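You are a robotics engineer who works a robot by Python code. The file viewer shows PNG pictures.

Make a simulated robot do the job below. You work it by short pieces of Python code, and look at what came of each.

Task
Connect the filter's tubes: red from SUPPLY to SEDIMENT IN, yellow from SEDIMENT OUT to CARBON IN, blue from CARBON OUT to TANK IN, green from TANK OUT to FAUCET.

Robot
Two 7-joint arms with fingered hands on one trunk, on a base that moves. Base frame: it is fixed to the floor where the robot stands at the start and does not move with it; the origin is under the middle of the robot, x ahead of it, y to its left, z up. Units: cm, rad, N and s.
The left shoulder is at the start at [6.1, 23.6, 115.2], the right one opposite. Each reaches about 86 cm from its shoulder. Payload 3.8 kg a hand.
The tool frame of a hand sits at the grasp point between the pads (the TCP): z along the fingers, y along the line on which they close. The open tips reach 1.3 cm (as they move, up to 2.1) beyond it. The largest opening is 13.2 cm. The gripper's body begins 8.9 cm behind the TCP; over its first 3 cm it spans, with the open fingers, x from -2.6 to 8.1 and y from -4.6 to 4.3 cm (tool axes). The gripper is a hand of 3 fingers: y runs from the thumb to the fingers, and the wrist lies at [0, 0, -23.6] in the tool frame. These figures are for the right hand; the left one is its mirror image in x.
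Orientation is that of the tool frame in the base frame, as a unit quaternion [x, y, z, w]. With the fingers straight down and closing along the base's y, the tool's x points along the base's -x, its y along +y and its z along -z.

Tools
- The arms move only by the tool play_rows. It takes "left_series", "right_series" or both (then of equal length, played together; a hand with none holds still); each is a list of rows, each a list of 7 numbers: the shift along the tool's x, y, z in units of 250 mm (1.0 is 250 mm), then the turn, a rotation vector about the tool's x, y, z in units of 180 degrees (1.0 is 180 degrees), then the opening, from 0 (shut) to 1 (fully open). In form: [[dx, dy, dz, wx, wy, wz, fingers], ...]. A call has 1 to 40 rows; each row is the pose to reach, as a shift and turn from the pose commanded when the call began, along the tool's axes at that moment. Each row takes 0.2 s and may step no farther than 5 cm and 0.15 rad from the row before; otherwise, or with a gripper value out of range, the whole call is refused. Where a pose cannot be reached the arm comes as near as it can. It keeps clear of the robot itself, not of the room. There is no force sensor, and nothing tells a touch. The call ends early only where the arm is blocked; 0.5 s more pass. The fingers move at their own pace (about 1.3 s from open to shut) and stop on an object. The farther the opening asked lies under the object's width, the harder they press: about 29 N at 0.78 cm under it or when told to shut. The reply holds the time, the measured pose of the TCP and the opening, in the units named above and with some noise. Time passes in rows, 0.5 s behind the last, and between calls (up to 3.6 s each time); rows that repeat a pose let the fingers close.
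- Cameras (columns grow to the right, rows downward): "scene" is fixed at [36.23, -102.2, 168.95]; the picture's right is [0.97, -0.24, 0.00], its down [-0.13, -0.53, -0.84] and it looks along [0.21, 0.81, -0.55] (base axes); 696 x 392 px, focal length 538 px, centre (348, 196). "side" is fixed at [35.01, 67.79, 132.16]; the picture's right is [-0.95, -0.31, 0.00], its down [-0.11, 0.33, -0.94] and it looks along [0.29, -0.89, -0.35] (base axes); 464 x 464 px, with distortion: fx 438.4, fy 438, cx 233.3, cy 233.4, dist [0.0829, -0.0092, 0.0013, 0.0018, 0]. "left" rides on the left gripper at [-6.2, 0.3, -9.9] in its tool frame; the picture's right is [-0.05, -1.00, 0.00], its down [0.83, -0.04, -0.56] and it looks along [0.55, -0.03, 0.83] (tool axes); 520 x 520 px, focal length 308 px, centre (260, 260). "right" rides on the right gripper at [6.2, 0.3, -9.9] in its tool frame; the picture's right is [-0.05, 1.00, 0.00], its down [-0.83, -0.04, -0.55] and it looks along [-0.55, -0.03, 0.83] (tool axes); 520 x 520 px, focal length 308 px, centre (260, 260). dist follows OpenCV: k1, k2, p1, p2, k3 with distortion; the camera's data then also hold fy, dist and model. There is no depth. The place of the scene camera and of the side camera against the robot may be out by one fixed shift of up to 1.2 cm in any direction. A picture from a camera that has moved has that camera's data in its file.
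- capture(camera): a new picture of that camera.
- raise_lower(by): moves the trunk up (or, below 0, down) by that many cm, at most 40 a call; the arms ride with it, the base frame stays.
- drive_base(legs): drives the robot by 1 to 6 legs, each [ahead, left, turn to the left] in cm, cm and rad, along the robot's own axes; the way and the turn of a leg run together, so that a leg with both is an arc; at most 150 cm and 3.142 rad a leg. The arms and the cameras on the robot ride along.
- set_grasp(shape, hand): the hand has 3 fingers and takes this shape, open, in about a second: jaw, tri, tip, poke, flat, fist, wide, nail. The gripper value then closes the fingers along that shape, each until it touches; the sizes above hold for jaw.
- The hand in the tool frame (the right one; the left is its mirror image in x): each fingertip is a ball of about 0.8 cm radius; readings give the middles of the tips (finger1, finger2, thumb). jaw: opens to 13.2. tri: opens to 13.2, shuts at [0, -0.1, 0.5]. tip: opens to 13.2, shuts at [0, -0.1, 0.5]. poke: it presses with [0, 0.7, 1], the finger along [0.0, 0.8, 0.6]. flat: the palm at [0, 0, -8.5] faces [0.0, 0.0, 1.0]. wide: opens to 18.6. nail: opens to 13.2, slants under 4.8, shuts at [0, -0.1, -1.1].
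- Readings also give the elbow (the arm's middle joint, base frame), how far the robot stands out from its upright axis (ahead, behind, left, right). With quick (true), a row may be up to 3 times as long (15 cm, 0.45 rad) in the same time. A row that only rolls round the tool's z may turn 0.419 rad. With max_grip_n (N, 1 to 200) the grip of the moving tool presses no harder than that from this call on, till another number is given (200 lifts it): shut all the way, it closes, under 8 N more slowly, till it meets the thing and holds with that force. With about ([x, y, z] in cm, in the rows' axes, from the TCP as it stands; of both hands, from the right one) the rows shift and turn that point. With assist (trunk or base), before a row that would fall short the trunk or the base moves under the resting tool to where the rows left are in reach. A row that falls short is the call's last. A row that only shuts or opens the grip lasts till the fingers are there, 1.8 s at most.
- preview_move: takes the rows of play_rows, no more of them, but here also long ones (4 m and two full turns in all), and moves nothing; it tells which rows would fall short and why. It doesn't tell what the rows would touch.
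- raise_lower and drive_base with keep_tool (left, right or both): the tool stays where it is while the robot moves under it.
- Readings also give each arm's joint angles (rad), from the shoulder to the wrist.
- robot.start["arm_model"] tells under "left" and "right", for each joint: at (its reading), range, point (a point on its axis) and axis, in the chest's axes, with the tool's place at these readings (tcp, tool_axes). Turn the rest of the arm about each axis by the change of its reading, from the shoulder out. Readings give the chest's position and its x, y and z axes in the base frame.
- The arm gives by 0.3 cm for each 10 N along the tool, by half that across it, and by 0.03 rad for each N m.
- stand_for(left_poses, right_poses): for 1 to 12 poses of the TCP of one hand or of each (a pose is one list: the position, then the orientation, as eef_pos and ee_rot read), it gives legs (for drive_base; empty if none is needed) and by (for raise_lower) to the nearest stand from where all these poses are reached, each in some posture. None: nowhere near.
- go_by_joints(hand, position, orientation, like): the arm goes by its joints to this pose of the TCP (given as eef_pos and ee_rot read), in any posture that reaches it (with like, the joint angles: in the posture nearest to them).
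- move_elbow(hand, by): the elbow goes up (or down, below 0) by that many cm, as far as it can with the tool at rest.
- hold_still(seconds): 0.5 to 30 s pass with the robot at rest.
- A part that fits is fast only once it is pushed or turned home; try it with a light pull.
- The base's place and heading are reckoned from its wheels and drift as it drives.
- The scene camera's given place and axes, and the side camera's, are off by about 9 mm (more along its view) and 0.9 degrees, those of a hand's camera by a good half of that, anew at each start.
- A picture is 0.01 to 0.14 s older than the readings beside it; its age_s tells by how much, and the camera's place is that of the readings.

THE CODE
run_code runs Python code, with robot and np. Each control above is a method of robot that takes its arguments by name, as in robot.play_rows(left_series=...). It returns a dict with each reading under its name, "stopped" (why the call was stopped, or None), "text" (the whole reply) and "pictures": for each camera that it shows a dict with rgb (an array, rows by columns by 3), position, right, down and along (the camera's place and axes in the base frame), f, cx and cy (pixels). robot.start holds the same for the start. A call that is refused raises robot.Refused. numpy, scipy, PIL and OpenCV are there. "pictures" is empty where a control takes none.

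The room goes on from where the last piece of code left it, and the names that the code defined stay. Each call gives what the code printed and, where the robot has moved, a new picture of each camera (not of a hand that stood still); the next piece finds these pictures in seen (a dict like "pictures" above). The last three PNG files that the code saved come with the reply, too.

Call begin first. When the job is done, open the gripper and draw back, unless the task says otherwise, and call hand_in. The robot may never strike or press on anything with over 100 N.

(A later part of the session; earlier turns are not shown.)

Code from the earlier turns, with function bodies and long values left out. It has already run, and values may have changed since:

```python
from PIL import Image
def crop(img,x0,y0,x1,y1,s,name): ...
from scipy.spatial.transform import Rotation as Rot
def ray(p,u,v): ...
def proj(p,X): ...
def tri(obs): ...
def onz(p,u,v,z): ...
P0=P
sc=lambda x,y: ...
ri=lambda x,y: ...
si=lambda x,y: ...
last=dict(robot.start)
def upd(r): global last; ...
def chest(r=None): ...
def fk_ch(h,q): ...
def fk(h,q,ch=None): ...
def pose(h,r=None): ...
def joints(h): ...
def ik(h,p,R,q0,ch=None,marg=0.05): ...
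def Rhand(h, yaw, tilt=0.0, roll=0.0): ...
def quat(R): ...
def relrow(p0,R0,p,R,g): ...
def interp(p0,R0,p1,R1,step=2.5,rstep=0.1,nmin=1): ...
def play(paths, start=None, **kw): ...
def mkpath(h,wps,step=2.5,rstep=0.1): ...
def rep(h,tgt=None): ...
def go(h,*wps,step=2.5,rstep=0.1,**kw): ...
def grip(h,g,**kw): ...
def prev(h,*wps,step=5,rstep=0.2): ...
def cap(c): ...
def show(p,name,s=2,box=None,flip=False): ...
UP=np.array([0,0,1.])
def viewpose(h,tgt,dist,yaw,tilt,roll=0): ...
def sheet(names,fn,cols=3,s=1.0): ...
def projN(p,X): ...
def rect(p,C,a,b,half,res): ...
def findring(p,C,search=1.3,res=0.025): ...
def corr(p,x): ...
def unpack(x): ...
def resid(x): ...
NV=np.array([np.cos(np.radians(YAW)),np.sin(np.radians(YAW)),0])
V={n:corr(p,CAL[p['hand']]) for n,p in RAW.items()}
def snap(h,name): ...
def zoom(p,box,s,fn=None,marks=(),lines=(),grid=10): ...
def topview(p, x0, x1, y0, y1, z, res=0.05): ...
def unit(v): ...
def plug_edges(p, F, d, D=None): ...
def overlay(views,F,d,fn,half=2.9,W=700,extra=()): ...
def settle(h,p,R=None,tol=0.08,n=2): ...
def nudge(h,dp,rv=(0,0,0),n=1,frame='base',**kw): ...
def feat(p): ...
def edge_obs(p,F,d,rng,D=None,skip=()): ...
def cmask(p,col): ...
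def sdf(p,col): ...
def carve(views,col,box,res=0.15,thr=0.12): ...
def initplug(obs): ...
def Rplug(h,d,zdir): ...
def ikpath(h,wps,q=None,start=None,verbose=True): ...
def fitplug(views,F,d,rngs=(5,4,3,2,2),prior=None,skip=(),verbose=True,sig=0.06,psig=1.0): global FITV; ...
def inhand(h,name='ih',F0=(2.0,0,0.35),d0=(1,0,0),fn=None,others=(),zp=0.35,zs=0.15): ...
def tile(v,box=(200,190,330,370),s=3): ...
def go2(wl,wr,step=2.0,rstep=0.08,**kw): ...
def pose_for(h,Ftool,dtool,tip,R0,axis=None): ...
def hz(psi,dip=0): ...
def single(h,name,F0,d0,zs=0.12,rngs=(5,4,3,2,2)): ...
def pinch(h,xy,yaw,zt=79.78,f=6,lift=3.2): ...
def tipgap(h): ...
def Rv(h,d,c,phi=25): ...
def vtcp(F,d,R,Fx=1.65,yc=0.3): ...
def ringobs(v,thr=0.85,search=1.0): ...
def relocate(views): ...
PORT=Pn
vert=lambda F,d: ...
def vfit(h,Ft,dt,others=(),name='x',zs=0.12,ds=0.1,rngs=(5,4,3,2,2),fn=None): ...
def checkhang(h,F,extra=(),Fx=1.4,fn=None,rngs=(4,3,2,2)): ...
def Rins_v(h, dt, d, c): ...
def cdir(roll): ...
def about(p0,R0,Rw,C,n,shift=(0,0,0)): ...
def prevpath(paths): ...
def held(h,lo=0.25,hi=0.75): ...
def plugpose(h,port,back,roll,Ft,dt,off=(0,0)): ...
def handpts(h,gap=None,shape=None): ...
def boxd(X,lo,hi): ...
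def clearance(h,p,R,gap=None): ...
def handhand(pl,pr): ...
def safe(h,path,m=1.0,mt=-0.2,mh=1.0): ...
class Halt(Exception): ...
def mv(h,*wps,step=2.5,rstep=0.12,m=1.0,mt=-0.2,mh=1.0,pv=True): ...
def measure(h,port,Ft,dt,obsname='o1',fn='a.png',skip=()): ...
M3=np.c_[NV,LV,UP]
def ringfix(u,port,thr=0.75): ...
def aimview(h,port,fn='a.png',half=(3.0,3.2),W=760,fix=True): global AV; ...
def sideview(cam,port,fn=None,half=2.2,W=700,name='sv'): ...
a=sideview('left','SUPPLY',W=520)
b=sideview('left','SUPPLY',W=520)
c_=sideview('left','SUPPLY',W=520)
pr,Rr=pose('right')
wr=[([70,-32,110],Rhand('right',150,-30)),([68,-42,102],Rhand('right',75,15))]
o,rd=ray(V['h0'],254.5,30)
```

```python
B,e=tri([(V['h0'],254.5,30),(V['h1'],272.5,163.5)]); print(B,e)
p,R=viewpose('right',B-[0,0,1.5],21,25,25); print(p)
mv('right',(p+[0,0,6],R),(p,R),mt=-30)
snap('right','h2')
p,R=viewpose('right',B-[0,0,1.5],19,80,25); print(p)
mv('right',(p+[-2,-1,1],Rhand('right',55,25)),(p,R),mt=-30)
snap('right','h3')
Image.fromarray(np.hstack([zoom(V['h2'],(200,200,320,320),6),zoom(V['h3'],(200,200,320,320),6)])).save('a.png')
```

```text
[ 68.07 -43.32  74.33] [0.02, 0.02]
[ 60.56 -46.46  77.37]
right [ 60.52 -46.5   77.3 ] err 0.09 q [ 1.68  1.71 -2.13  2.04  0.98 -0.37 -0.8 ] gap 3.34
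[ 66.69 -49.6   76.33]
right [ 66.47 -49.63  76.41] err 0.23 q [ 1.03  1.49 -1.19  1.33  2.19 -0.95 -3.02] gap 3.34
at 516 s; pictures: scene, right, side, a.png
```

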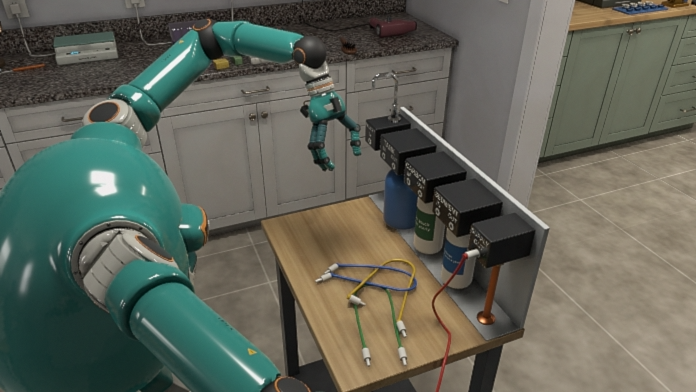

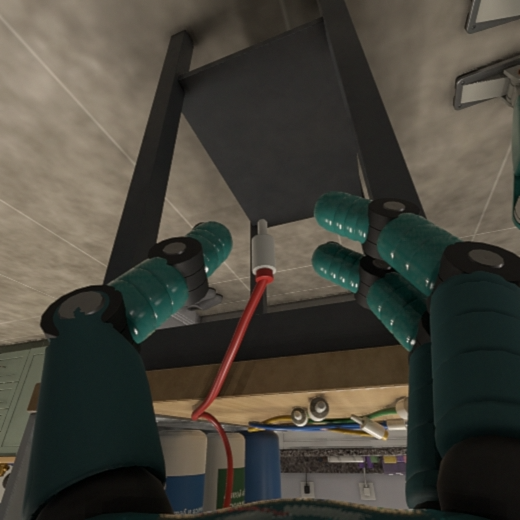

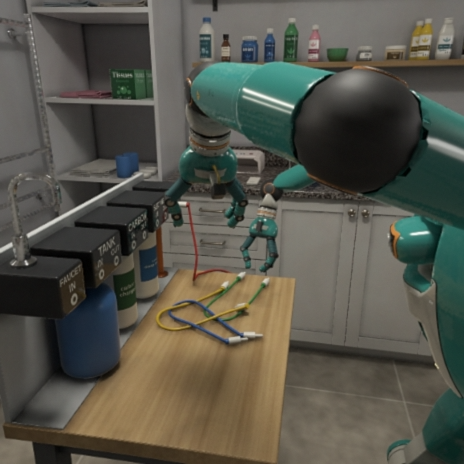

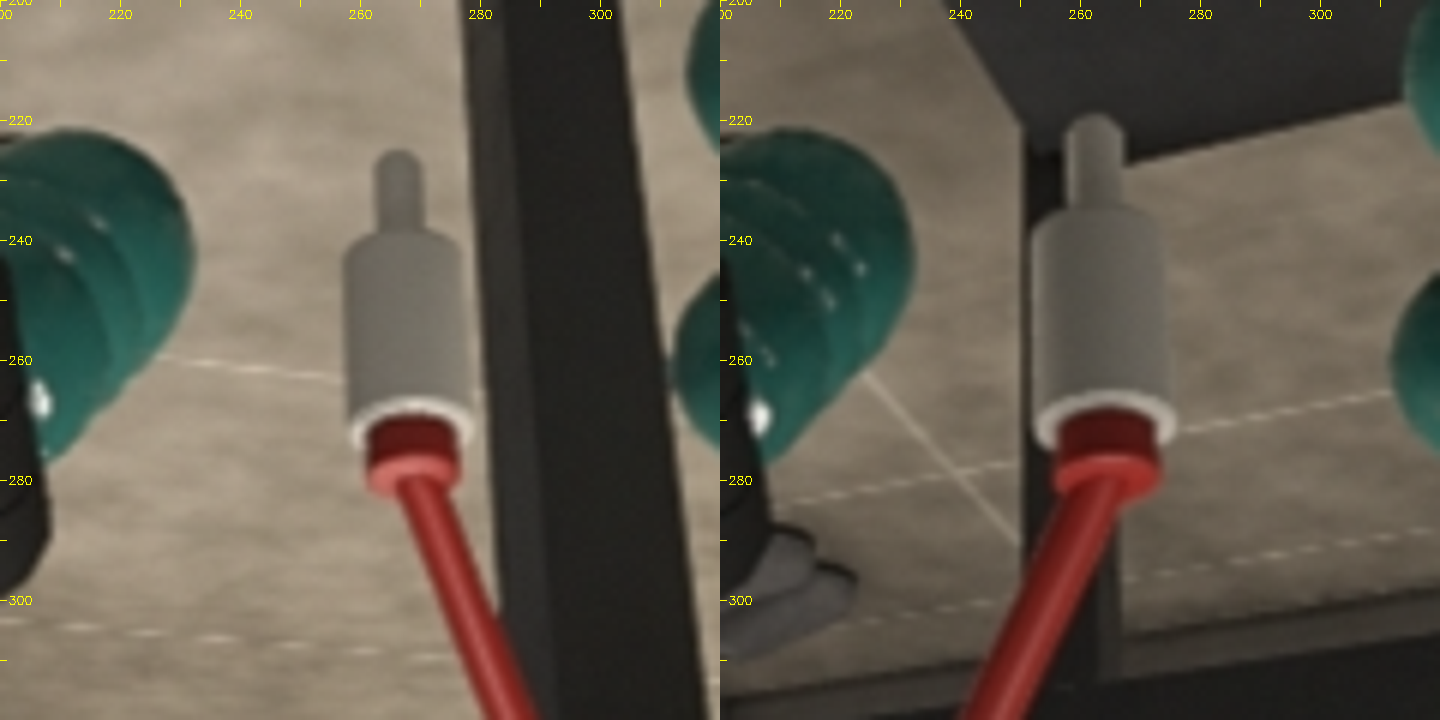

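```python
d=np.array([0,0,-1.])
B,e=tri([(V['h2'],269,279.3),(V['h3'],264.7,279.7)]); print(B,e)
F,dd=fitplug([V['h3'],V['h2']],B+3.05*d,d,rngs=(4,3,2,2),sig=0.05,psig=0.2); print(dd)
c=hz(235); Rg=Rv('right',d,c,22); tp=vtcp(F,d,Rg,1.3,0.25)+0.1*Rg[:,0]
dt0=unit([np.sin(np.radians(18)),0,np.cos(np.radians(18))]); Rb=Rins_v('right',dt0,NV,cdir(15))
rv=Rot.from_matrix(Rb@Rg.T).as_rotvec()
for f in (0,.25,.5,.75,1):
    Q=Rot.from_rotvec(rv*f).as_matrix(); u=Q@(-c); w=Q@d
    print(f,'exit head %.0f elev %.0f'%(np.degrees(np.arctan2(u[1],u[0])),np.degrees(np.arcsin(u[2]))),'plug head %.0f elev %.0f'%(np.degrees(np.arctan2(w[1],w[0])),np.degrees(np.arcsin(w[2]))))
Qf=lambda f:Rot.from_rotvec(rv*f).as_matrix()@Rg
ikpath('right',[(tp,Rg),([69,-44,84],Qf(0.1)),([70,-44,92],Qf(0.5)),([71,-42,102],Qf(0.9)),([71,-28,104],Rb),([73,-14,101],Rb)])
mv('right',(tp+4*c,Rg),step=1.5,mt=-30); mv('right',(tp+0.8*c,Rg),step=1.0,mt=-30,pv=False); settle('right',tp,Rg); upd(robot.hold_still(seconds=0.5))
def checkhang2(h,F,extra,Fx=1.3,fn='a.png',rngs=(5,4,3,2,2)):
    snap(h,'h5'); p,R=pose(h); d=np.array([0,0,-1.]); vs=[V['h5']]+list(extra)
    F,d2=fitplug(vs,F,d,rngs=rngs,sig=[0.01]+[0.08]*(len(vs)-1),prior=vert,psig=0.2)
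    if fn: overlay(FITV[:1],F,d2,fn,half=3.6,W=600,extra=[p+R@np.array(t) for t in last[h+'_fingertips']])
    gp=R.T@(F-Fx*d-p); print('grip point in tool',gp); return F,gp
F,gp=checkhang2('right',F,[V['h2'],V['h3']])
```

```text
[ 68.13 -43.15  74.39] [0.02, 0.02]
fit F [ 68.18 -43.18  71.39] yaw -64.8 pitch -88.4 n [41, 57] med px 0.20 off [ 0.02  0.   -0.01  0.01]
[ 0.01 -0.03 -1.  ]
0 exit head 55 elev 0 plug head 0 elev -90
0.25 exit head 74 elev -12 plug head -41 elev -63
0.5 exit head 88 elev -31 plug head -28 elev -37
0.75 exit head 96 elev -52 plug head -13 elev -14
1 exit head 83 elev -74 plug head 7 elev 4
  ik [ 68.23 -43.53  73.07] q [ 1.13  1.43 -1.34  1.55  1.81 -0.65 -2.17] e 0.00 worst 0.00 elbow [ 40.33 -61.07 111.34] wrist [ 63.16 -50.8   94.98]
  ik [ 69. -44.  84.] q [ 1.3   1.61 -1.3   1.78  1.64 -0.82 -2.1 ] e 0.00 worst 0.00 elbow [ 38.09 -62.47 117.35] wrist [ 62.25 -48.89 106.11]
  ik [ 70. -44.  92.] q [ 1.34  1.75 -1.28  2.17  0.83 -0.9  -2.17] e 0.00 worst 0.00 elbow [ 35.09 -63.57 120.32] wrist [ 54.47 -43.36 109.8 ]
  ik [ 71. -42. 102.] q [ 1.3   1.92 -1.28  2.34  0.15 -0.72 -2.49] e 0.00 worst 0.00 elbow [ 30.43 -64.59 123.2 ] wrist [ 49.36 -44.88 111.05]
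  ik [ 71. -28. 104.] q [ 1.45  1.54 -1.26  2.42  0.17 -1.11 -2.75] e 0.00 worst 0.00 elbow [ 40.52 -60.79 118.07] wrist [ 49.01 -32.98 111.06]
  ik [ 73. -14. 101.] q [ 1.55  1.01 -1.31  2.19  0.13 -1.41 -2.8 ] e 0.00 worst 0.00 elbow [ 50.86 -48.64 111.92] wrist [ 51.01 -18.98 108.06]
right [ 66.05 -46.8   73.06] err 0.11 q [ 1.06  1.51 -1.33  1.58  1.86 -0.62 -2.25] gap 3.34
right [ 67.93 -44.28  73.06] err 0.18 q [ 1.1   1.45 -1.32  1.55  1.82 -0.65 -2.19] gap 3.34
right p=[ 68.21 -43.57  73.06] gap=3.34 q=[ 1.12  1.43 -1.33  1.55  1.78 -0.65 -2.15] elb=[40.23, -61.01, 111.16] err=[-0.02 -0.04 -0.01] rerr=[-0.44 -0.19 -0.02]
fit F [ 68.13 -43.11  71.4 ] yaw -83.1 pitch -88.8 n [37, 57, 41] med px 0.20 off [-0.   -0.    0.07  0.    0.07  0.04]
grip point in tool [-0.16  0.34  0.45]
at 521 s; pictures: scene, right, side, a.png
```

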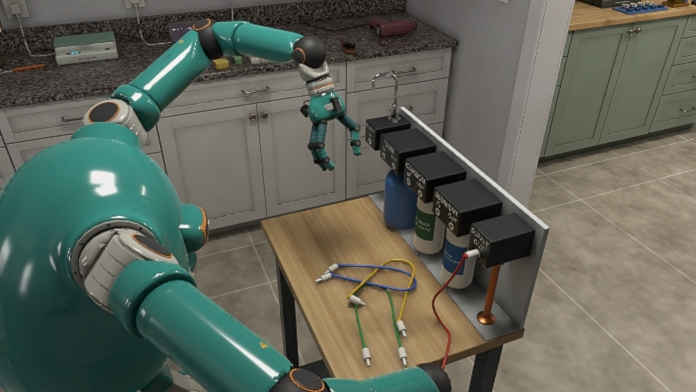

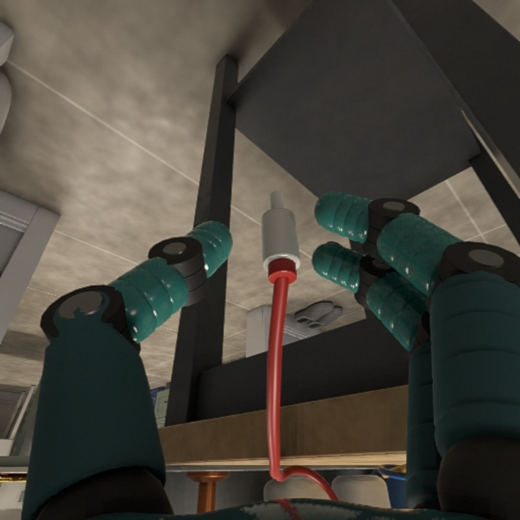

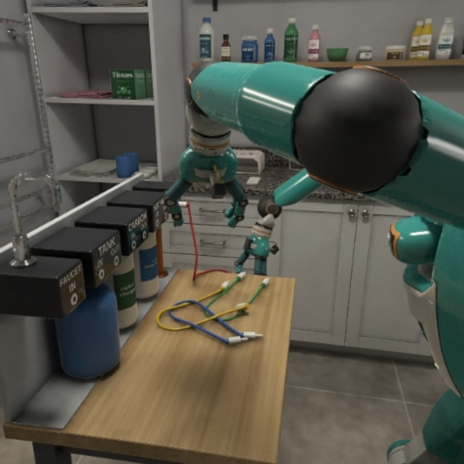

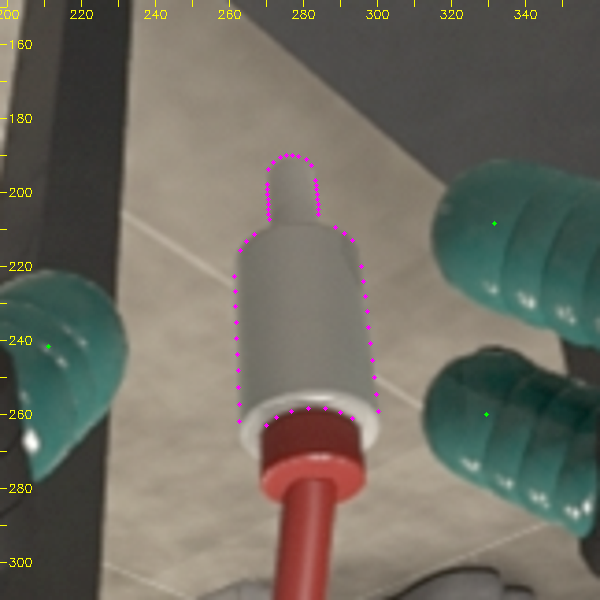

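```python
names="upd,G,pose,joints,fk,ik,ikpath,Rhand,quat,interp,mkpath,play,go,go2,mv,nudge,settle,grip,prev,prevpath,about,snap,show,zoom,tile,bx,topview,carve,tri,ray,onz,projN,findring,ringfix,relocate,viewpose,fitplug,overlay,initplug,vert,hz,Rplug,Rv,vtcp,Rins_v,cdir,plugpose,vfit,checkhang,checkhang2,held,pinch,tipgap,clearance,safe,measure,aimview,sideview".split(',')
print(last.keys())
print(pose('right'),pose('left'))
```

```text
upd (r)
G ? <class 'dict'>
pose (h, r=None)
joints (h)
fk (h, q, ch=None)
ik (h, p, R, q0, ch=None, marg=0.05)
ikpath (h, wps, q=None, start=None, verbose=True)
Rhand (h, yaw, tilt=0.0, roll=0.0)
quat (R)
interp (p0, R0, p1, R1, step=2.5, rstep=0.1, nmin=1)
mkpath (h, wps, step=2.5, rstep=0.1)
play (paths, start=None, **kw)
go (h, *wps, step=2.5, rstep=0.1, **kw)
go2 (wl, wr, step=2.0, rstep=0.08, **kw)
nudge (h, dp, rv=(0, 0, 0), n=1, frame='base', **kw)
settle (h, p, R=None, tol=0.08, n=2)
grip (h, g, **kw)
prev (h, *wps, step=5, rstep=0.2)
prevpath (paths)
about (p0, R0, Rw, C, n, shift=(0, 0, 0))
snap (h, name)
show (p, name, s=2, box=None, flip=False)
zoom (p, box, s, fn=None, marks=(), lines=(), grid=10)
tile (v, box=(200, 190, 330, 370), s=3)
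bx ? <class 'tuple'>
topview (p, x0, x1, y0, y1, z, res=0.05)
carve (views, col, box, res=0.15, thr=0.12)
tri (obs)
ray (p, u, v)
onz (p, u, v, z)
projN (p, X)
findring (p, C, search=1.3, res=0.025)
ringfix (u, port, thr=0.75)
relocate (views)
viewpose (h, tgt, dist, yaw, tilt, roll=0)
fitplug (views, F, d, rngs=(5, 4, 3, 2, 2), prior=None, skip=(), verbose=True, sig=0.06, psig=1.0)
overlay (views, F, d, fn, half=2.9, W=700, extra=())
initplug (obs)
vert (F, d)
hz (psi, dip=0)
Rplug (h, d, zdir)
Rv (h, d, c, phi=25)
vtcp (F, d, R, Fx=1.65, yc=0.3)
Rins_v (h, dt, d, c)
cdir (roll)
plugpose (h, port, back, roll, Ft, dt, off=(0, 0))
vfit (h, Ft, dt, others=(), name='x', zs=0.12, ds=0.1, rngs=(5, 4, 3, 2, 2), fn=None)
checkhang (h, F, extra=(), Fx=1.4, fn=None, rngs=(4, 3, 2, 2))
checkhang2 (h, F, extra, Fx=1.3, fn='a.png', rngs=(5, 4, 3, 2, 2))
held (h, lo=0.25, hi=0.75)
pinch (h, xy, yaw, zt=79.78, f=6, lift=3.2)
tipgap (h)
clearance (h, p, R, gap=None)
safe (h, path, m=1.0, mt=-0.2, mh=1.0)
measure (h, port, Ft, dt, obsname='o1', fn='a.png', skip=())
aimview (h, port, fn='a.png', half=(3.0, 3.2), W=760, fix=True)
sideview (cam, port, fn=None, half=2.2, W=700, name='sv')
dict_keys(['stopped', 'text', 'clock', 'left_eef_pos', 'left_ee_rot', 'left_finger_gap', 'left_shape', 'left_fingertips', 'left_joint angles', 'left_elbow', 'right_eef_pos', 'right_ee_rot', 'right_finger_gap', 'right_shape', 'right_fingertips', 'right_joint angles', 'right_elbow', 'trunk travel left (down, up)', 'robot x, y, heading', 'stands out', 'chest position', 'chest axes', 'pictures', 'arm_model', "right joints allow a turn about the tool's z of", "left joints allow a turn about the tool's z of", 'right hand out of reach, approached as far as the arm can', 'left hand out of reach, approached as far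 as the arm can'])
(array([ 68.22, -43.56,  73.06]), array([[-0.53, -0.82,  0.22],
       [-0.76,  0.57,  0.3 ],
       [-0.37, -0.01, -0.93]])) (array([ 62.26,   1.99, 108.03]), array([[ 0.45, -0.87,  0.21],
       [-0.79, -0.5 , -0.37],
       [ 0.42,  0.  , -0.91]]))
at 521 s; pictures: none, as the robot has not moved
```

```python
nudge('right',[-0.2,0.08,0],frame='tool')
F,gp=checkhang2('right',np.array([68.13,-43.11,71.4]),[],fn='a.png')
print(F)
```

```text
right moved [-0.06  0.17  0.12] now [ 68.16 -43.39  73.18] gap 3.34
fit F [ 68.16 -43.1   71.29] yaw -86.0 pitch -89.1 n [39] med px 0.17 off [ 0. -0.]
grip point in tool [0.   0.17 0.63]
[ 68.16 -43.1   71.29]
at 522 s; pictures: scene, side, a.png
```

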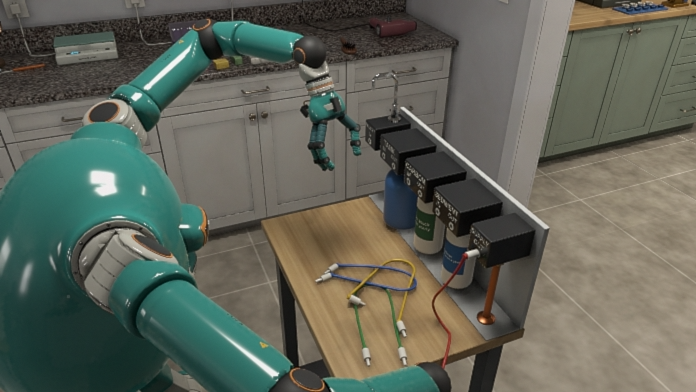

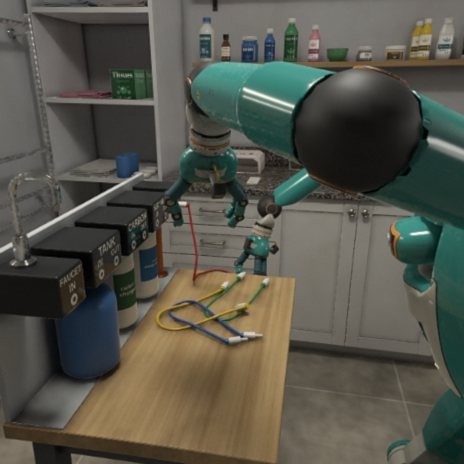

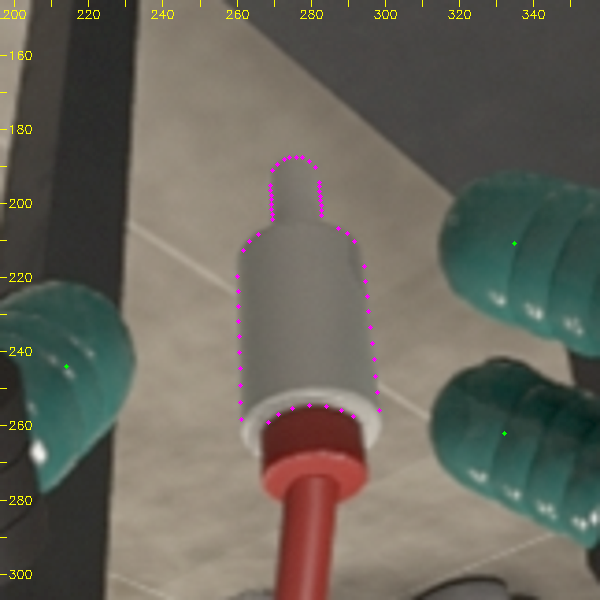

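```python
nudge('right',[0,0,-0.12])
grip('right',0,max_grip_n=6)
grip('right',0,max_grip_n=10)
print(held('right'))
p,R=pose('right'); F0=np.array([68.14,-43.1,71.35]); d0=np.array([0,0,-1.])
F,d,Ft,dt=vfit('right',R.T@(F0-p),R.T@d0,fn='a.png')
```

```text
right moved [ 0.12 -0.09 -0.04] now [ 68.28 -43.48  73.14] gap 3.34
right gap 0.79 [[1.22, 1.19, 0.54], [-1.13, 1.29, 0.46], [0.01, -1.22, 0.35]]
right gap 0.78 [[1.15, 0.98, 0.5], [-1.16, 1.2, 0.5], [-0.03, -0.96, 0.28]]
!!! grip changed right 0.78 [[1.15, 0.98, 0.5], [-1.16, 1.2, 0.5], [-0.03, -0.96, 0.28]]
False
right F [0.38 0.45 1.73] gp [-0.02  0.54  0.29] phi 15.6 side -3.5 tip px [275.01 197.96] gap 0.78 [[1.15, 0.98, 0.5], [-1.16, 1.2, 0.5], [-0.03, -0.96, 0.28]]
at 525 s; pictures: scene, right, side, a.png
```

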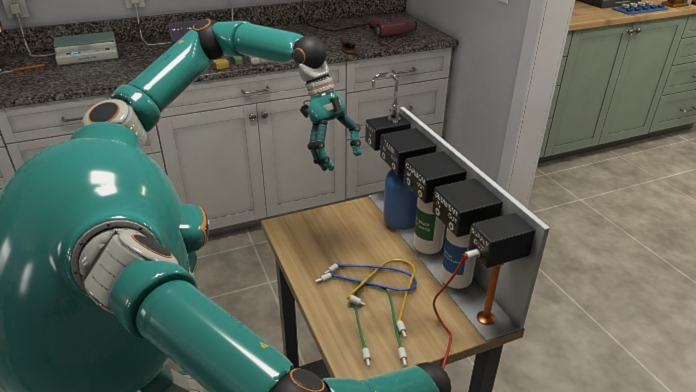

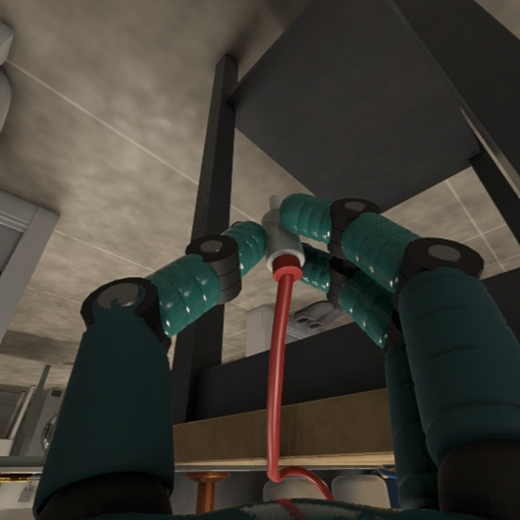

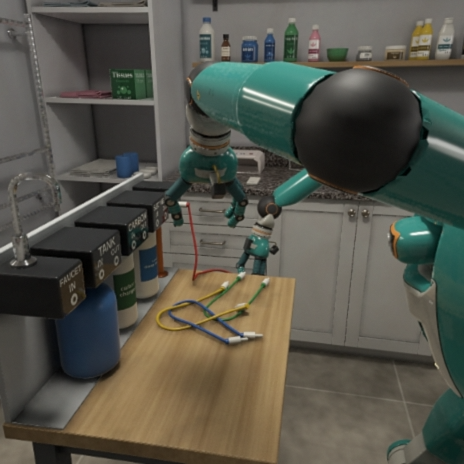

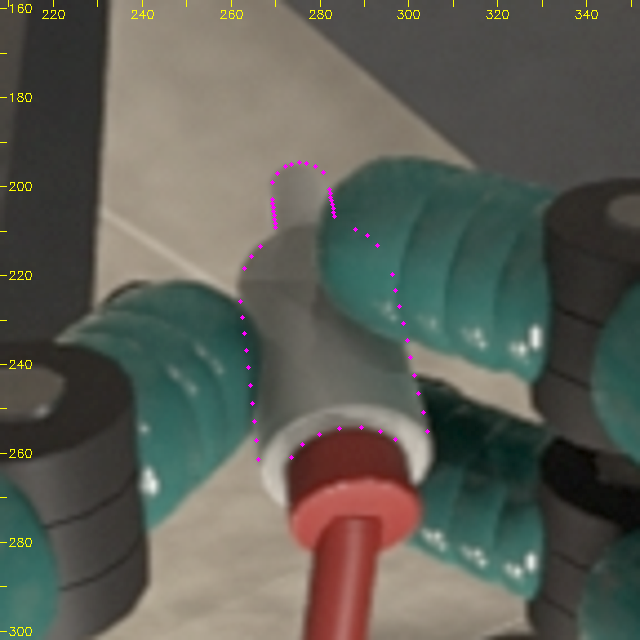

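```python
upd(robot.hold_still(seconds=0.5)); print(last['right_finger_gap'],last['right_fingertips'])
p,Rg=pose('right')
pb,Rb=plugpose('right','SED IN',3.0,15,Ft,dt); print(pb,Rb)
from scipy.spatial.transform import Slerp
sl=Slerp([0,1],Rot.from_matrix([Rg,Rb])); Qf=lambda f: sl(f).as_matrix()
print(np.degrees(Rot.from_matrix(Rb@Rg.T).as_rotvec()))
W=[([69,-44,84],Qf(.1)),([70,-44,92],Qf(.5)),([71,-42,102],Qf(.9)),([71,-28,104],Rb),([73,-14,101],Rb),(pb,Rb)]
ikpath('right',W)
for w in W: print(w[1]@dt, w[1][:,0])
```

```text
0.78 [[1.15, 0.98, 0.5], [-1.16, 1.2, 0.5], [-0.03, -0.96, 0.28]]
[ 73.28 -13.73 100.82] [[ 0.3   0.07  0.95]
 [-0.21 -0.97  0.14]
 [ 0.93 -0.24 -0.27]]
[-87.97 -63.65  83.14]
  ik [ 69. -44.  84.] q [ 1.29  1.61 -1.29  1.78  1.61 -0.83 -2.07] e 0.00 worst 0.00 elbow [ 38.16 -62.45 117.21] wrist [ 62.26 -48.59 106.18]
  ik [ 70. -44.  92.] q [ 1.35  1.72 -1.28  2.18  0.81 -0.98 -2.14] e 0.00 worst 0.00 elbow [ 35.83 -63.31 119.89] wrist [ 54.54 -42.28 109.79]
  ik [ 71. -42. 102.] q [ 1.31  1.88 -1.28  2.37  0.15 -0.86 -2.49] e 0.00 worst 0.00 elbow [ 31.57 -64.45 122.47] wrist [ 49.03 -43.26 110.62]
  ik [ 71. -28. 104.] q [ 1.46  1.48 -1.28  2.43  0.14 -1.26 -2.74] e 0.00 worst 0.00 elbow [ 42.04 -59.75 117.21] wrist [ 48.53 -31.33 110.5 ]
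  ik [ 73. -14. 101.] q [ 1.56  0.95 -1.33  2.17  0.1  -1.53 -2.78] e 0.00 worst 0.00 elbow [ 51.55 -46.98 111.34] wrist [ 50.53 -17.33 107.5 ]
  ik [ 73.28 -13.73 100.82] q [ 1.56  0.94 -1.33  2.15  0.09 -1.52 -2.78] e 0.00 worst 0.00 elbow [ 51.65 -46.71 111.22] wrist [ 50.81 -17.06 107.32]
[ 0.23 -0.08 -0.97] [-0.38 -0.88 -0.3 ]
[ 0.73 -0.3  -0.62] [ 0.2  -0.94  0.27]
[ 0.99  0.   -0.1 ] [ 0.35 -0.39  0.85]
[0.99 0.14 0.  ] [ 0.3  -0.21  0.93]
[0.99 0.14 0.  ] [ 0.3  -0.21  0.93]
[0.99 0.14 0.  ] [ 0.3  -0.21  0.93]
at 525 s; pictures: scene, side
```

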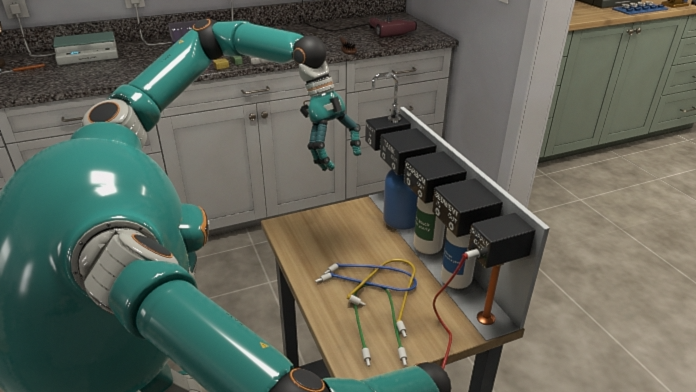

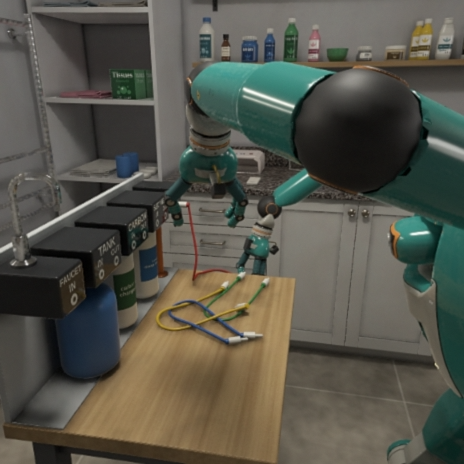

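```python
mv('right',W[0],mt=-30,step=2.0,rstep=0.08)
print(last['right_fingertips'])
v=snap('right','a1'); 
mv('right',W[1],mt=-30,step=1.5,rstep=0.08)
print(last['right_fingertips'])
F,d,Ft,dt=vfit('right',Ft,dt,fn='a.png'); show(v,'b.png',1)
```

```text
right [ 69.04 -44.05  83.85] err 0.16 q [ 1.3   1.61 -1.31  1.78  1.62 -0.82 -2.07] gap 0.77
[[1.15, 0.98, 0.5], [-1.16, 1.2, 0.5], [-0.03, -0.96, 0.28]]
right [ 69.79 -43.97  91.99] err 0.21 q [ 1.36  1.72 -1.29  2.18  0.81 -0.98 -2.13] gap 0.61
[[1.15, 0.98, 0.5], [-1.16, 1.2, 0.5], [-0.03, -0.96, 0.28]]
right F [0.43 0.47 1.76] gp [-0.02  0.47  0.33] phi 17.1 side 0.1 tip px [280.91 194.13] gap 0.61 [[1.15, 0.98, 0.5], [-1.16, 1.2, 0.5], [-0.03, -0.96, 0.28]]
at 530 s; pictures: scene, right, side, a.png, b.png
```

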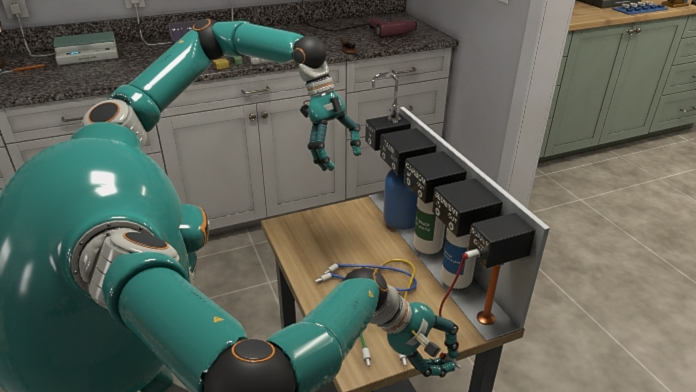

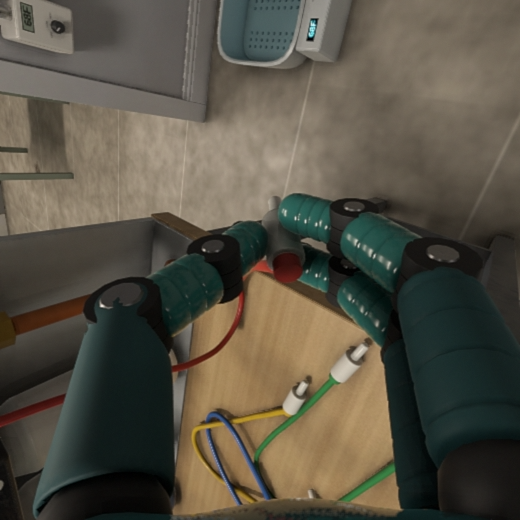

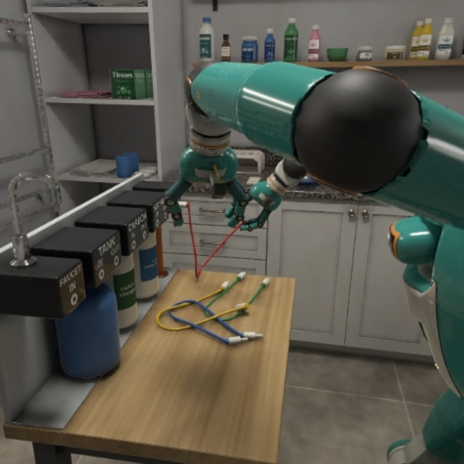

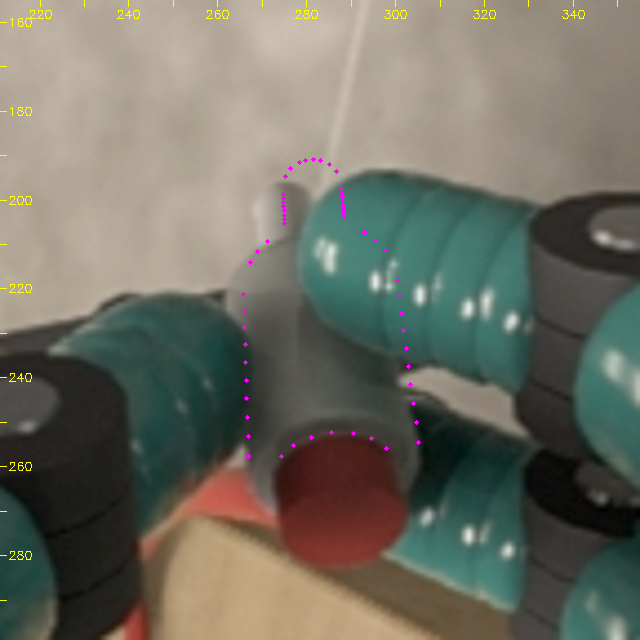

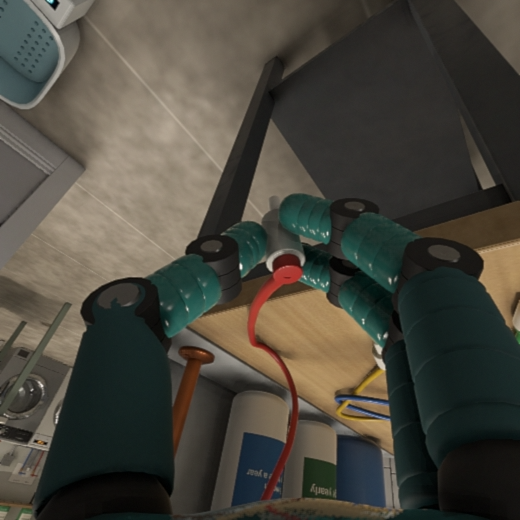

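```python
Ft=np.array([0.36,0.42,1.73]); dt=unit([np.sin(np.radians(15)),-0.05,np.cos(np.radians(15))])
r=mv('right',W[2],step=1.5,rstep=0.08)
print(r.get('right_fingertips'))
v=snap('right','a1'); show(v,'b.png',1)
r=mv('right',W[3],step=1.5,rstep=0.08)
print(r.get('right_fingertips'))
F,d,Ft2,dt2=vfit('right',Ft,dt,fn='a.png')
print(r['text'][:1500])
```

```text
right [ 71.08 -41.88 102.05] err 0.15 q [ 1.3   1.87 -1.27  2.37  0.14 -0.87 -2.48] gap 0.61
[[1.15, 0.98, 0.5], [-1.16, 1.2, 0.5], [-0.03, -0.96, 0.28]]
right [ 70.99 -27.97 103.98] err 0.04 q [ 1.45  1.47 -1.29  2.42  0.13 -1.24 -2.74] gap 0.6
[[1.15, 0.98, 0.5], [-1.16, 1.2, 0.5], [-0.03, -0.96, 0.28]]
right F [0.06 0.38 1.62] gp [-0.24  0.46  0.15] phi 11.7 side -3.0 tip px [275.18 199.84] gap 0.6 [[1.15, 0.98, 0.5], [-1.16, 1.2, 0.5], [-0.03, -0.96, 0.28]]
clock: 534.9
left_eef_pos: [62.26, 1.99, 108.03]
left_ee_rot: [0.845, -0.489, 0.187, 0.109]
left_finger_gap: 7.29
left_shape: jaw
left_fingertips: [[-1.14, 4.54, 0.47], [1.22, 4.56, 0.52], [0.06, -4.62, 0.4]]
left_joint angles: [2.1, 1.134, -1.426, 1.744, 1.997, -1.173, -1.712]
left_elbow: [37.52, 32.58, 127.34]
right_eef_pos: [70.99, -27.97, 103.98]
right_ee_rot: [0.799, -0.042, 0.587, -0.122]
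right_finger_gap: 0.6
right_shape: jaw
right_fingertips: [[1.15, 0.98, 0.5], [-1.16, 1.2, 0.5], [-0.03, -0.96, 0.28]]
right_joint angles: [1.454, 1.473, -1.286, 2.419, 0.133, -1.244, -2.738]
right_elbow: [41.9, -59.76, 117.88]
right joints allow a turn about the tool's z of: [6.283, -0.349]
trunk travel left (down, up): [-43.8, 4.4]
robot x, y, heading: [12.46, -11.98, 0.137]
stands out: [58.1, 28.0, 47.7, 58.2]
chest position: [13.84, -11.91, 114.39]
chest axes: [[0.9442, 0.1366, -0.2996], [-0.1431, 0.9897, 0.0], [0.2966, 0.0429, 0.954]]
at 535 s; pictures: scene, right, side, b.png, a.png
```

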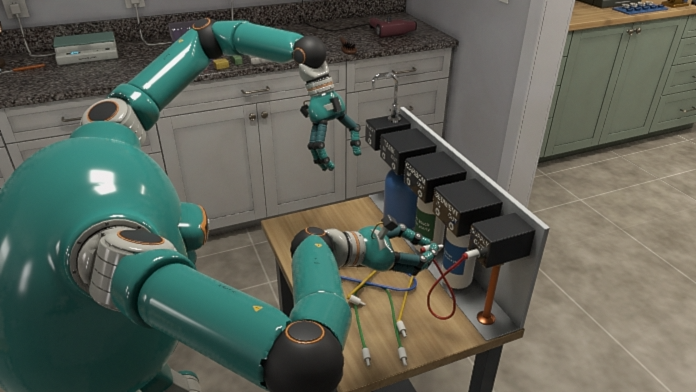

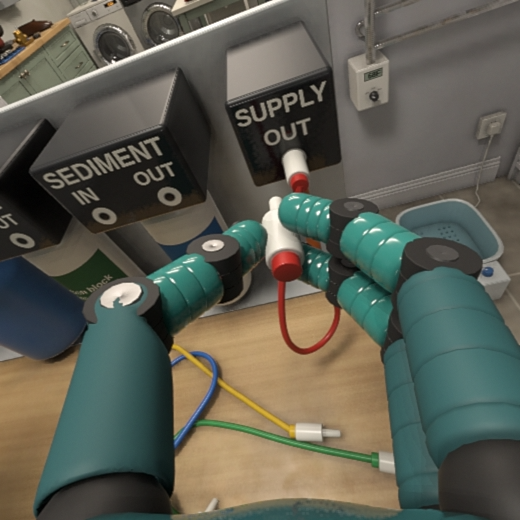

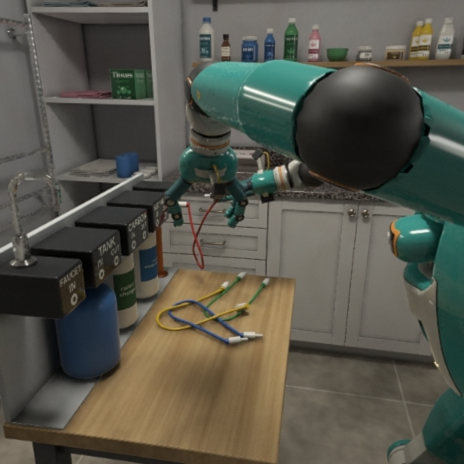

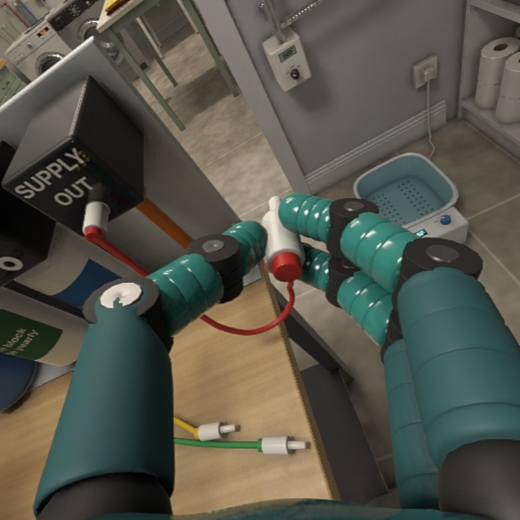

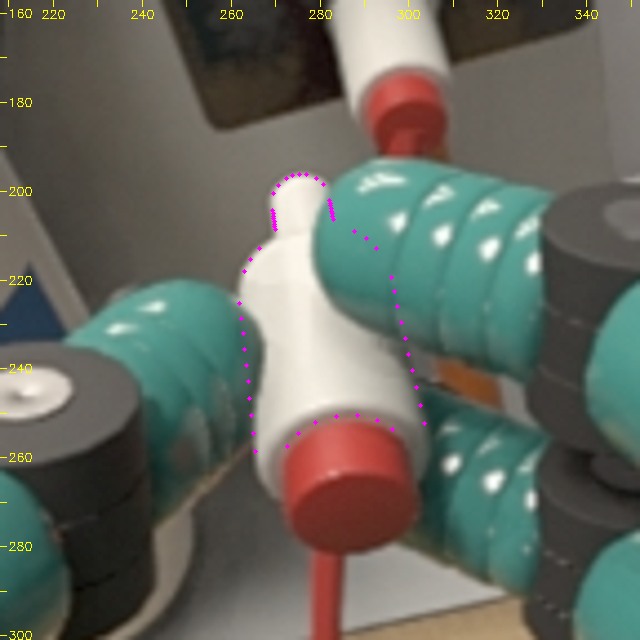

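```python
Ft=np.array([0.25,0.40,1.68]); dt=unit([np.sin(np.radians(13)),-0.05,np.cos(np.radians(13))])
po,Ro=viewpose('left',PORT['SED IN']-2*NV,27,-65,40)
print(po,clearance('left',po,Ro)); ikpath('left',[(po,Ro)])
pb,Rb=plugpose('right','SED IN',3.0,15,Ft,dt)
print(handhand((po,Ro),(pb,Rb)))
```

```text
[ 70.94  -0.45 104.55] (0.5471119979866499, 22.443831186377295)
  ik [ 70.94  -0.45 104.55] q [ 1.88  1.   -1.34  1.47  2.06 -0.96 -2.07] e 0.00 worst 0.00 elbow [ 40.48  31.08 121.34] wrist [ 64.52  13.32 122.65]
5.032211149690825
at 535 s; pictures: none, as the robot has not moved
```

```python
for yaw,tilt,dist in [(-60,40,27),(-55,40,27),(-60,45,27),(-60,40,29),(-65,35,27),(-55,45,26)]:
    po,Ro=viewpose('left',PORT['SED IN']-2.5*NV,dist,yaw,tilt)
    cam=po+Ro@np.array([-6.2,0.3,-9.9])
    print(yaw,tilt,dist,po,np.round(clearance('left',po,Ro),1),'hh %.1f'%handhand((po,Ro),(pb,Rb)),'cam rel',(cam-PORT['SED IN'])@M3)
po,Ro=viewpose('left',PORT['SED IN']-2.5*NV,27,-60,40)
mv('left',(po,Ro))
mv('right',(pb-1*NV+0.5*UP,Rb),(pb,Rb),step=1.5)
F,d,Ft2,dt2=measure('right','SED IN',Ft,dt)
print(Ft2,dt2)
```

```text
-60 40 27 [ 69.32  -1.16 104.55] [ 2.5 22.4] hh 4.5 cam rel [-12.97  23.7    7.56]
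-55 40 27 [ 68.26  -1.89 104.55] [ 3.9 22.4] hh 4.1 cam rel [-15.    22.7    7.56]
-60 45 27 [ 69.18  -0.91 103.24] [ 2.6 21.1] hh 4.6 cam rel [-13.19  24.22   5.27]
-60 40 29 [ 68.31   0.47 105.11] [ 3.3 23. ] hh 6.5 cam rel [-13.75  25.46   8.12]
-65 35 27 [ 70.62  -0.89 105.82] [ 1.1 23.8] hh 5.1 cam rel [-10.65  23.8    9.78]
-55 45 26 [ 68.68  -2.44 103.05] [ 3.6 20.9] hh 3.1 cam rel [-14.78  22.34   5.07]
left [ 69.27  -1.28 104.62] err 0.15 q [ 1.9   1.04 -1.36  1.61  1.95 -0.89 -1.84] gap 7.29
right [ 73.44 -13.94 100.77] err 0.18 q [ 1.54  0.94 -1.36  2.15  0.02 -1.52 -2.76] gap 0.6
ring 0.96 [-0.09  0.03]; ring 0.95 [-0.01 -0.13]; 
fit F [ 75.06 -14.3  100.55] yaw 7.8 pitch -1.9 n [32, 36] med px 0.19 off [-0.   -0.   -0.   -0.01]
tip rel port (n,l,up) [-3.06 -0.3  -0.1 ] axis left -0.2 up -1.9 gap 0.6 [[1.15, 0.98, 0.5], [-1.16, 1.2, 0.5], [0.0, -1.03, 0.46]]
[0.29 0.54 1.56] [ 0.2  -0.04  0.98]
at 539 s; pictures: scene, right, left, side, a.png
```

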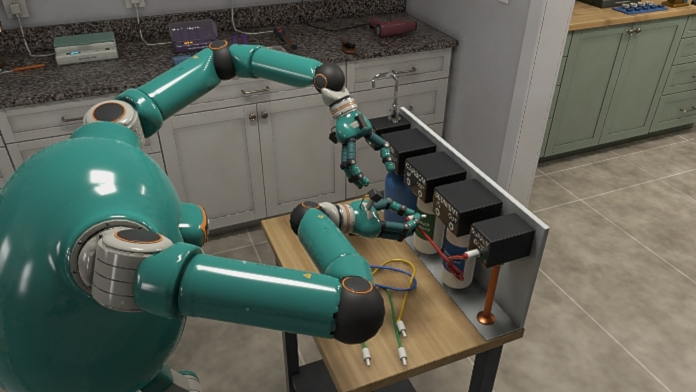

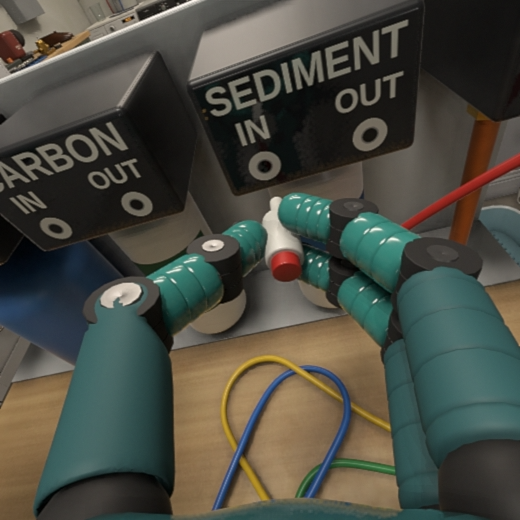

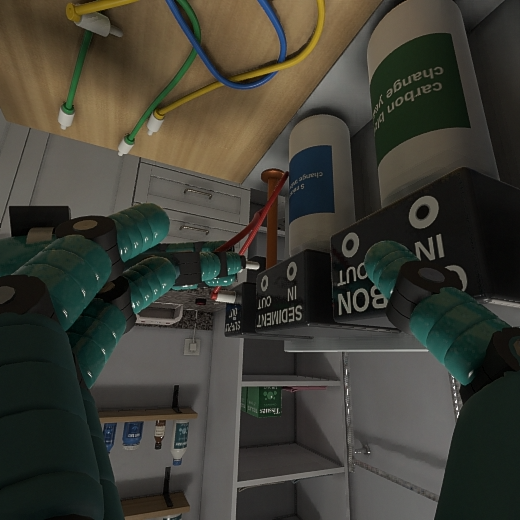

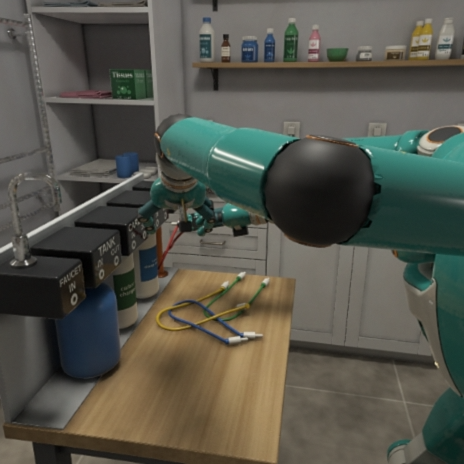

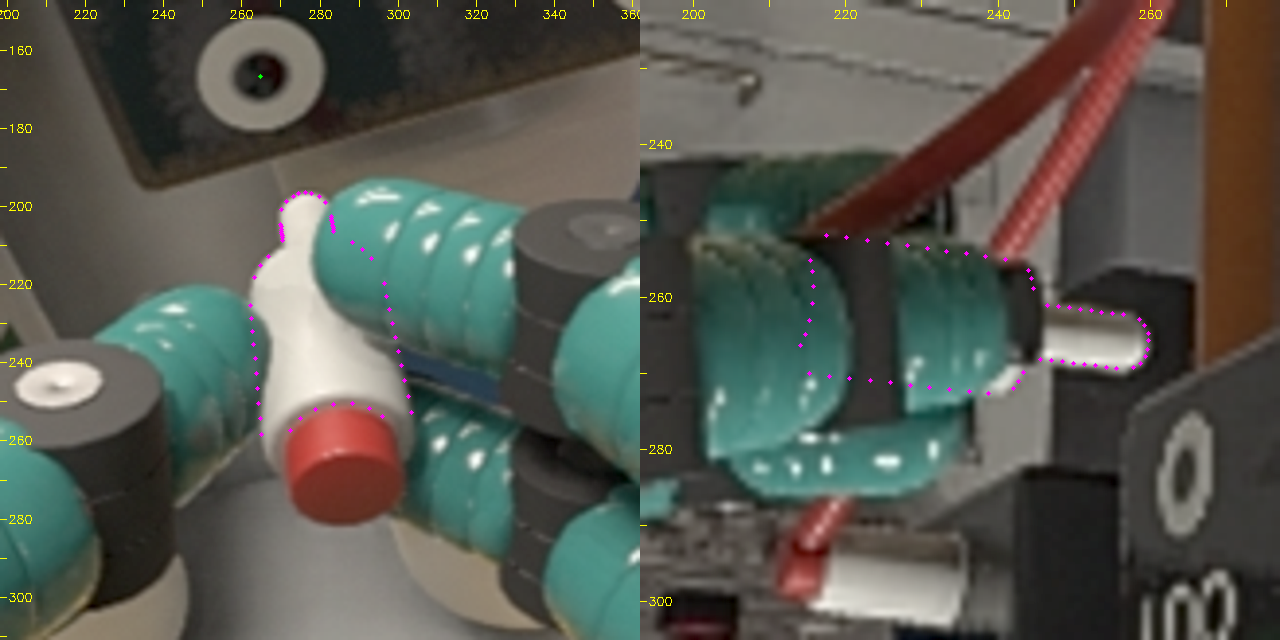

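```python
Ft,dt=Ft2,dt2
pb,Rb=plugpose('right','SED IN',0.9,15,Ft,dt)
go('right',(pb,Rb),step=0.8); settle('right',pb,Rb)
F,d,Ft2,dt2=measure('right','SED IN',Ft,dt,fn=None); print(Ft2,dt2)
aimview('right','SED IN')
```

```text
right p=[ 75.42 -13.21 100.77] gap=0.6 q=[ 1.54  0.92 -1.36  2.07 -0.02 -1.46 -2.75] elb=[51.6, -46.28, 110.51] err=[-0.11  0.15  0.01] rerr=[ 0.09 -0.07 -0.16]
right p=[ 75.51 -13.53 100.68] gap=0.6 q=[ 1.53  0.92 -1.37  2.06 -0.03 -1.45 -2.75] elb=[51.44, -46.54, 110.7] err=[-0.02 -0.17 -0.08] rerr=[ 0.13 -0.11  0.16]
no ring; ring 0.95 [-0.01 -0.12]; 
fit F [ 77.44 -13.8  100.5 ] yaw 2.4 pitch 1.1 n [24, 40] med px 0.41 off [0.   0.01 0.01 0.01]
tip rel port (n,l,up) [-0.64 -0.28 -0.06] axis left -5.6 up 1.1 gap 0.6 [[1.15, 0.98, 0.5], [-1.16, 1.2, 0.5], [0.0, -1.03, 0.46]]
[0.33 0.49 1.87] [0.24 0.05 0.97]
no ring 0.56; ring 0.95 [-0.01 -0.13]; gap 0.6 [[1.15, 0.98, 0.5], [-1.16, 1.2, 0.5], [0.0, -1.03, 0.46]]
at 541 s; pictures: scene, right, side, a.png
```

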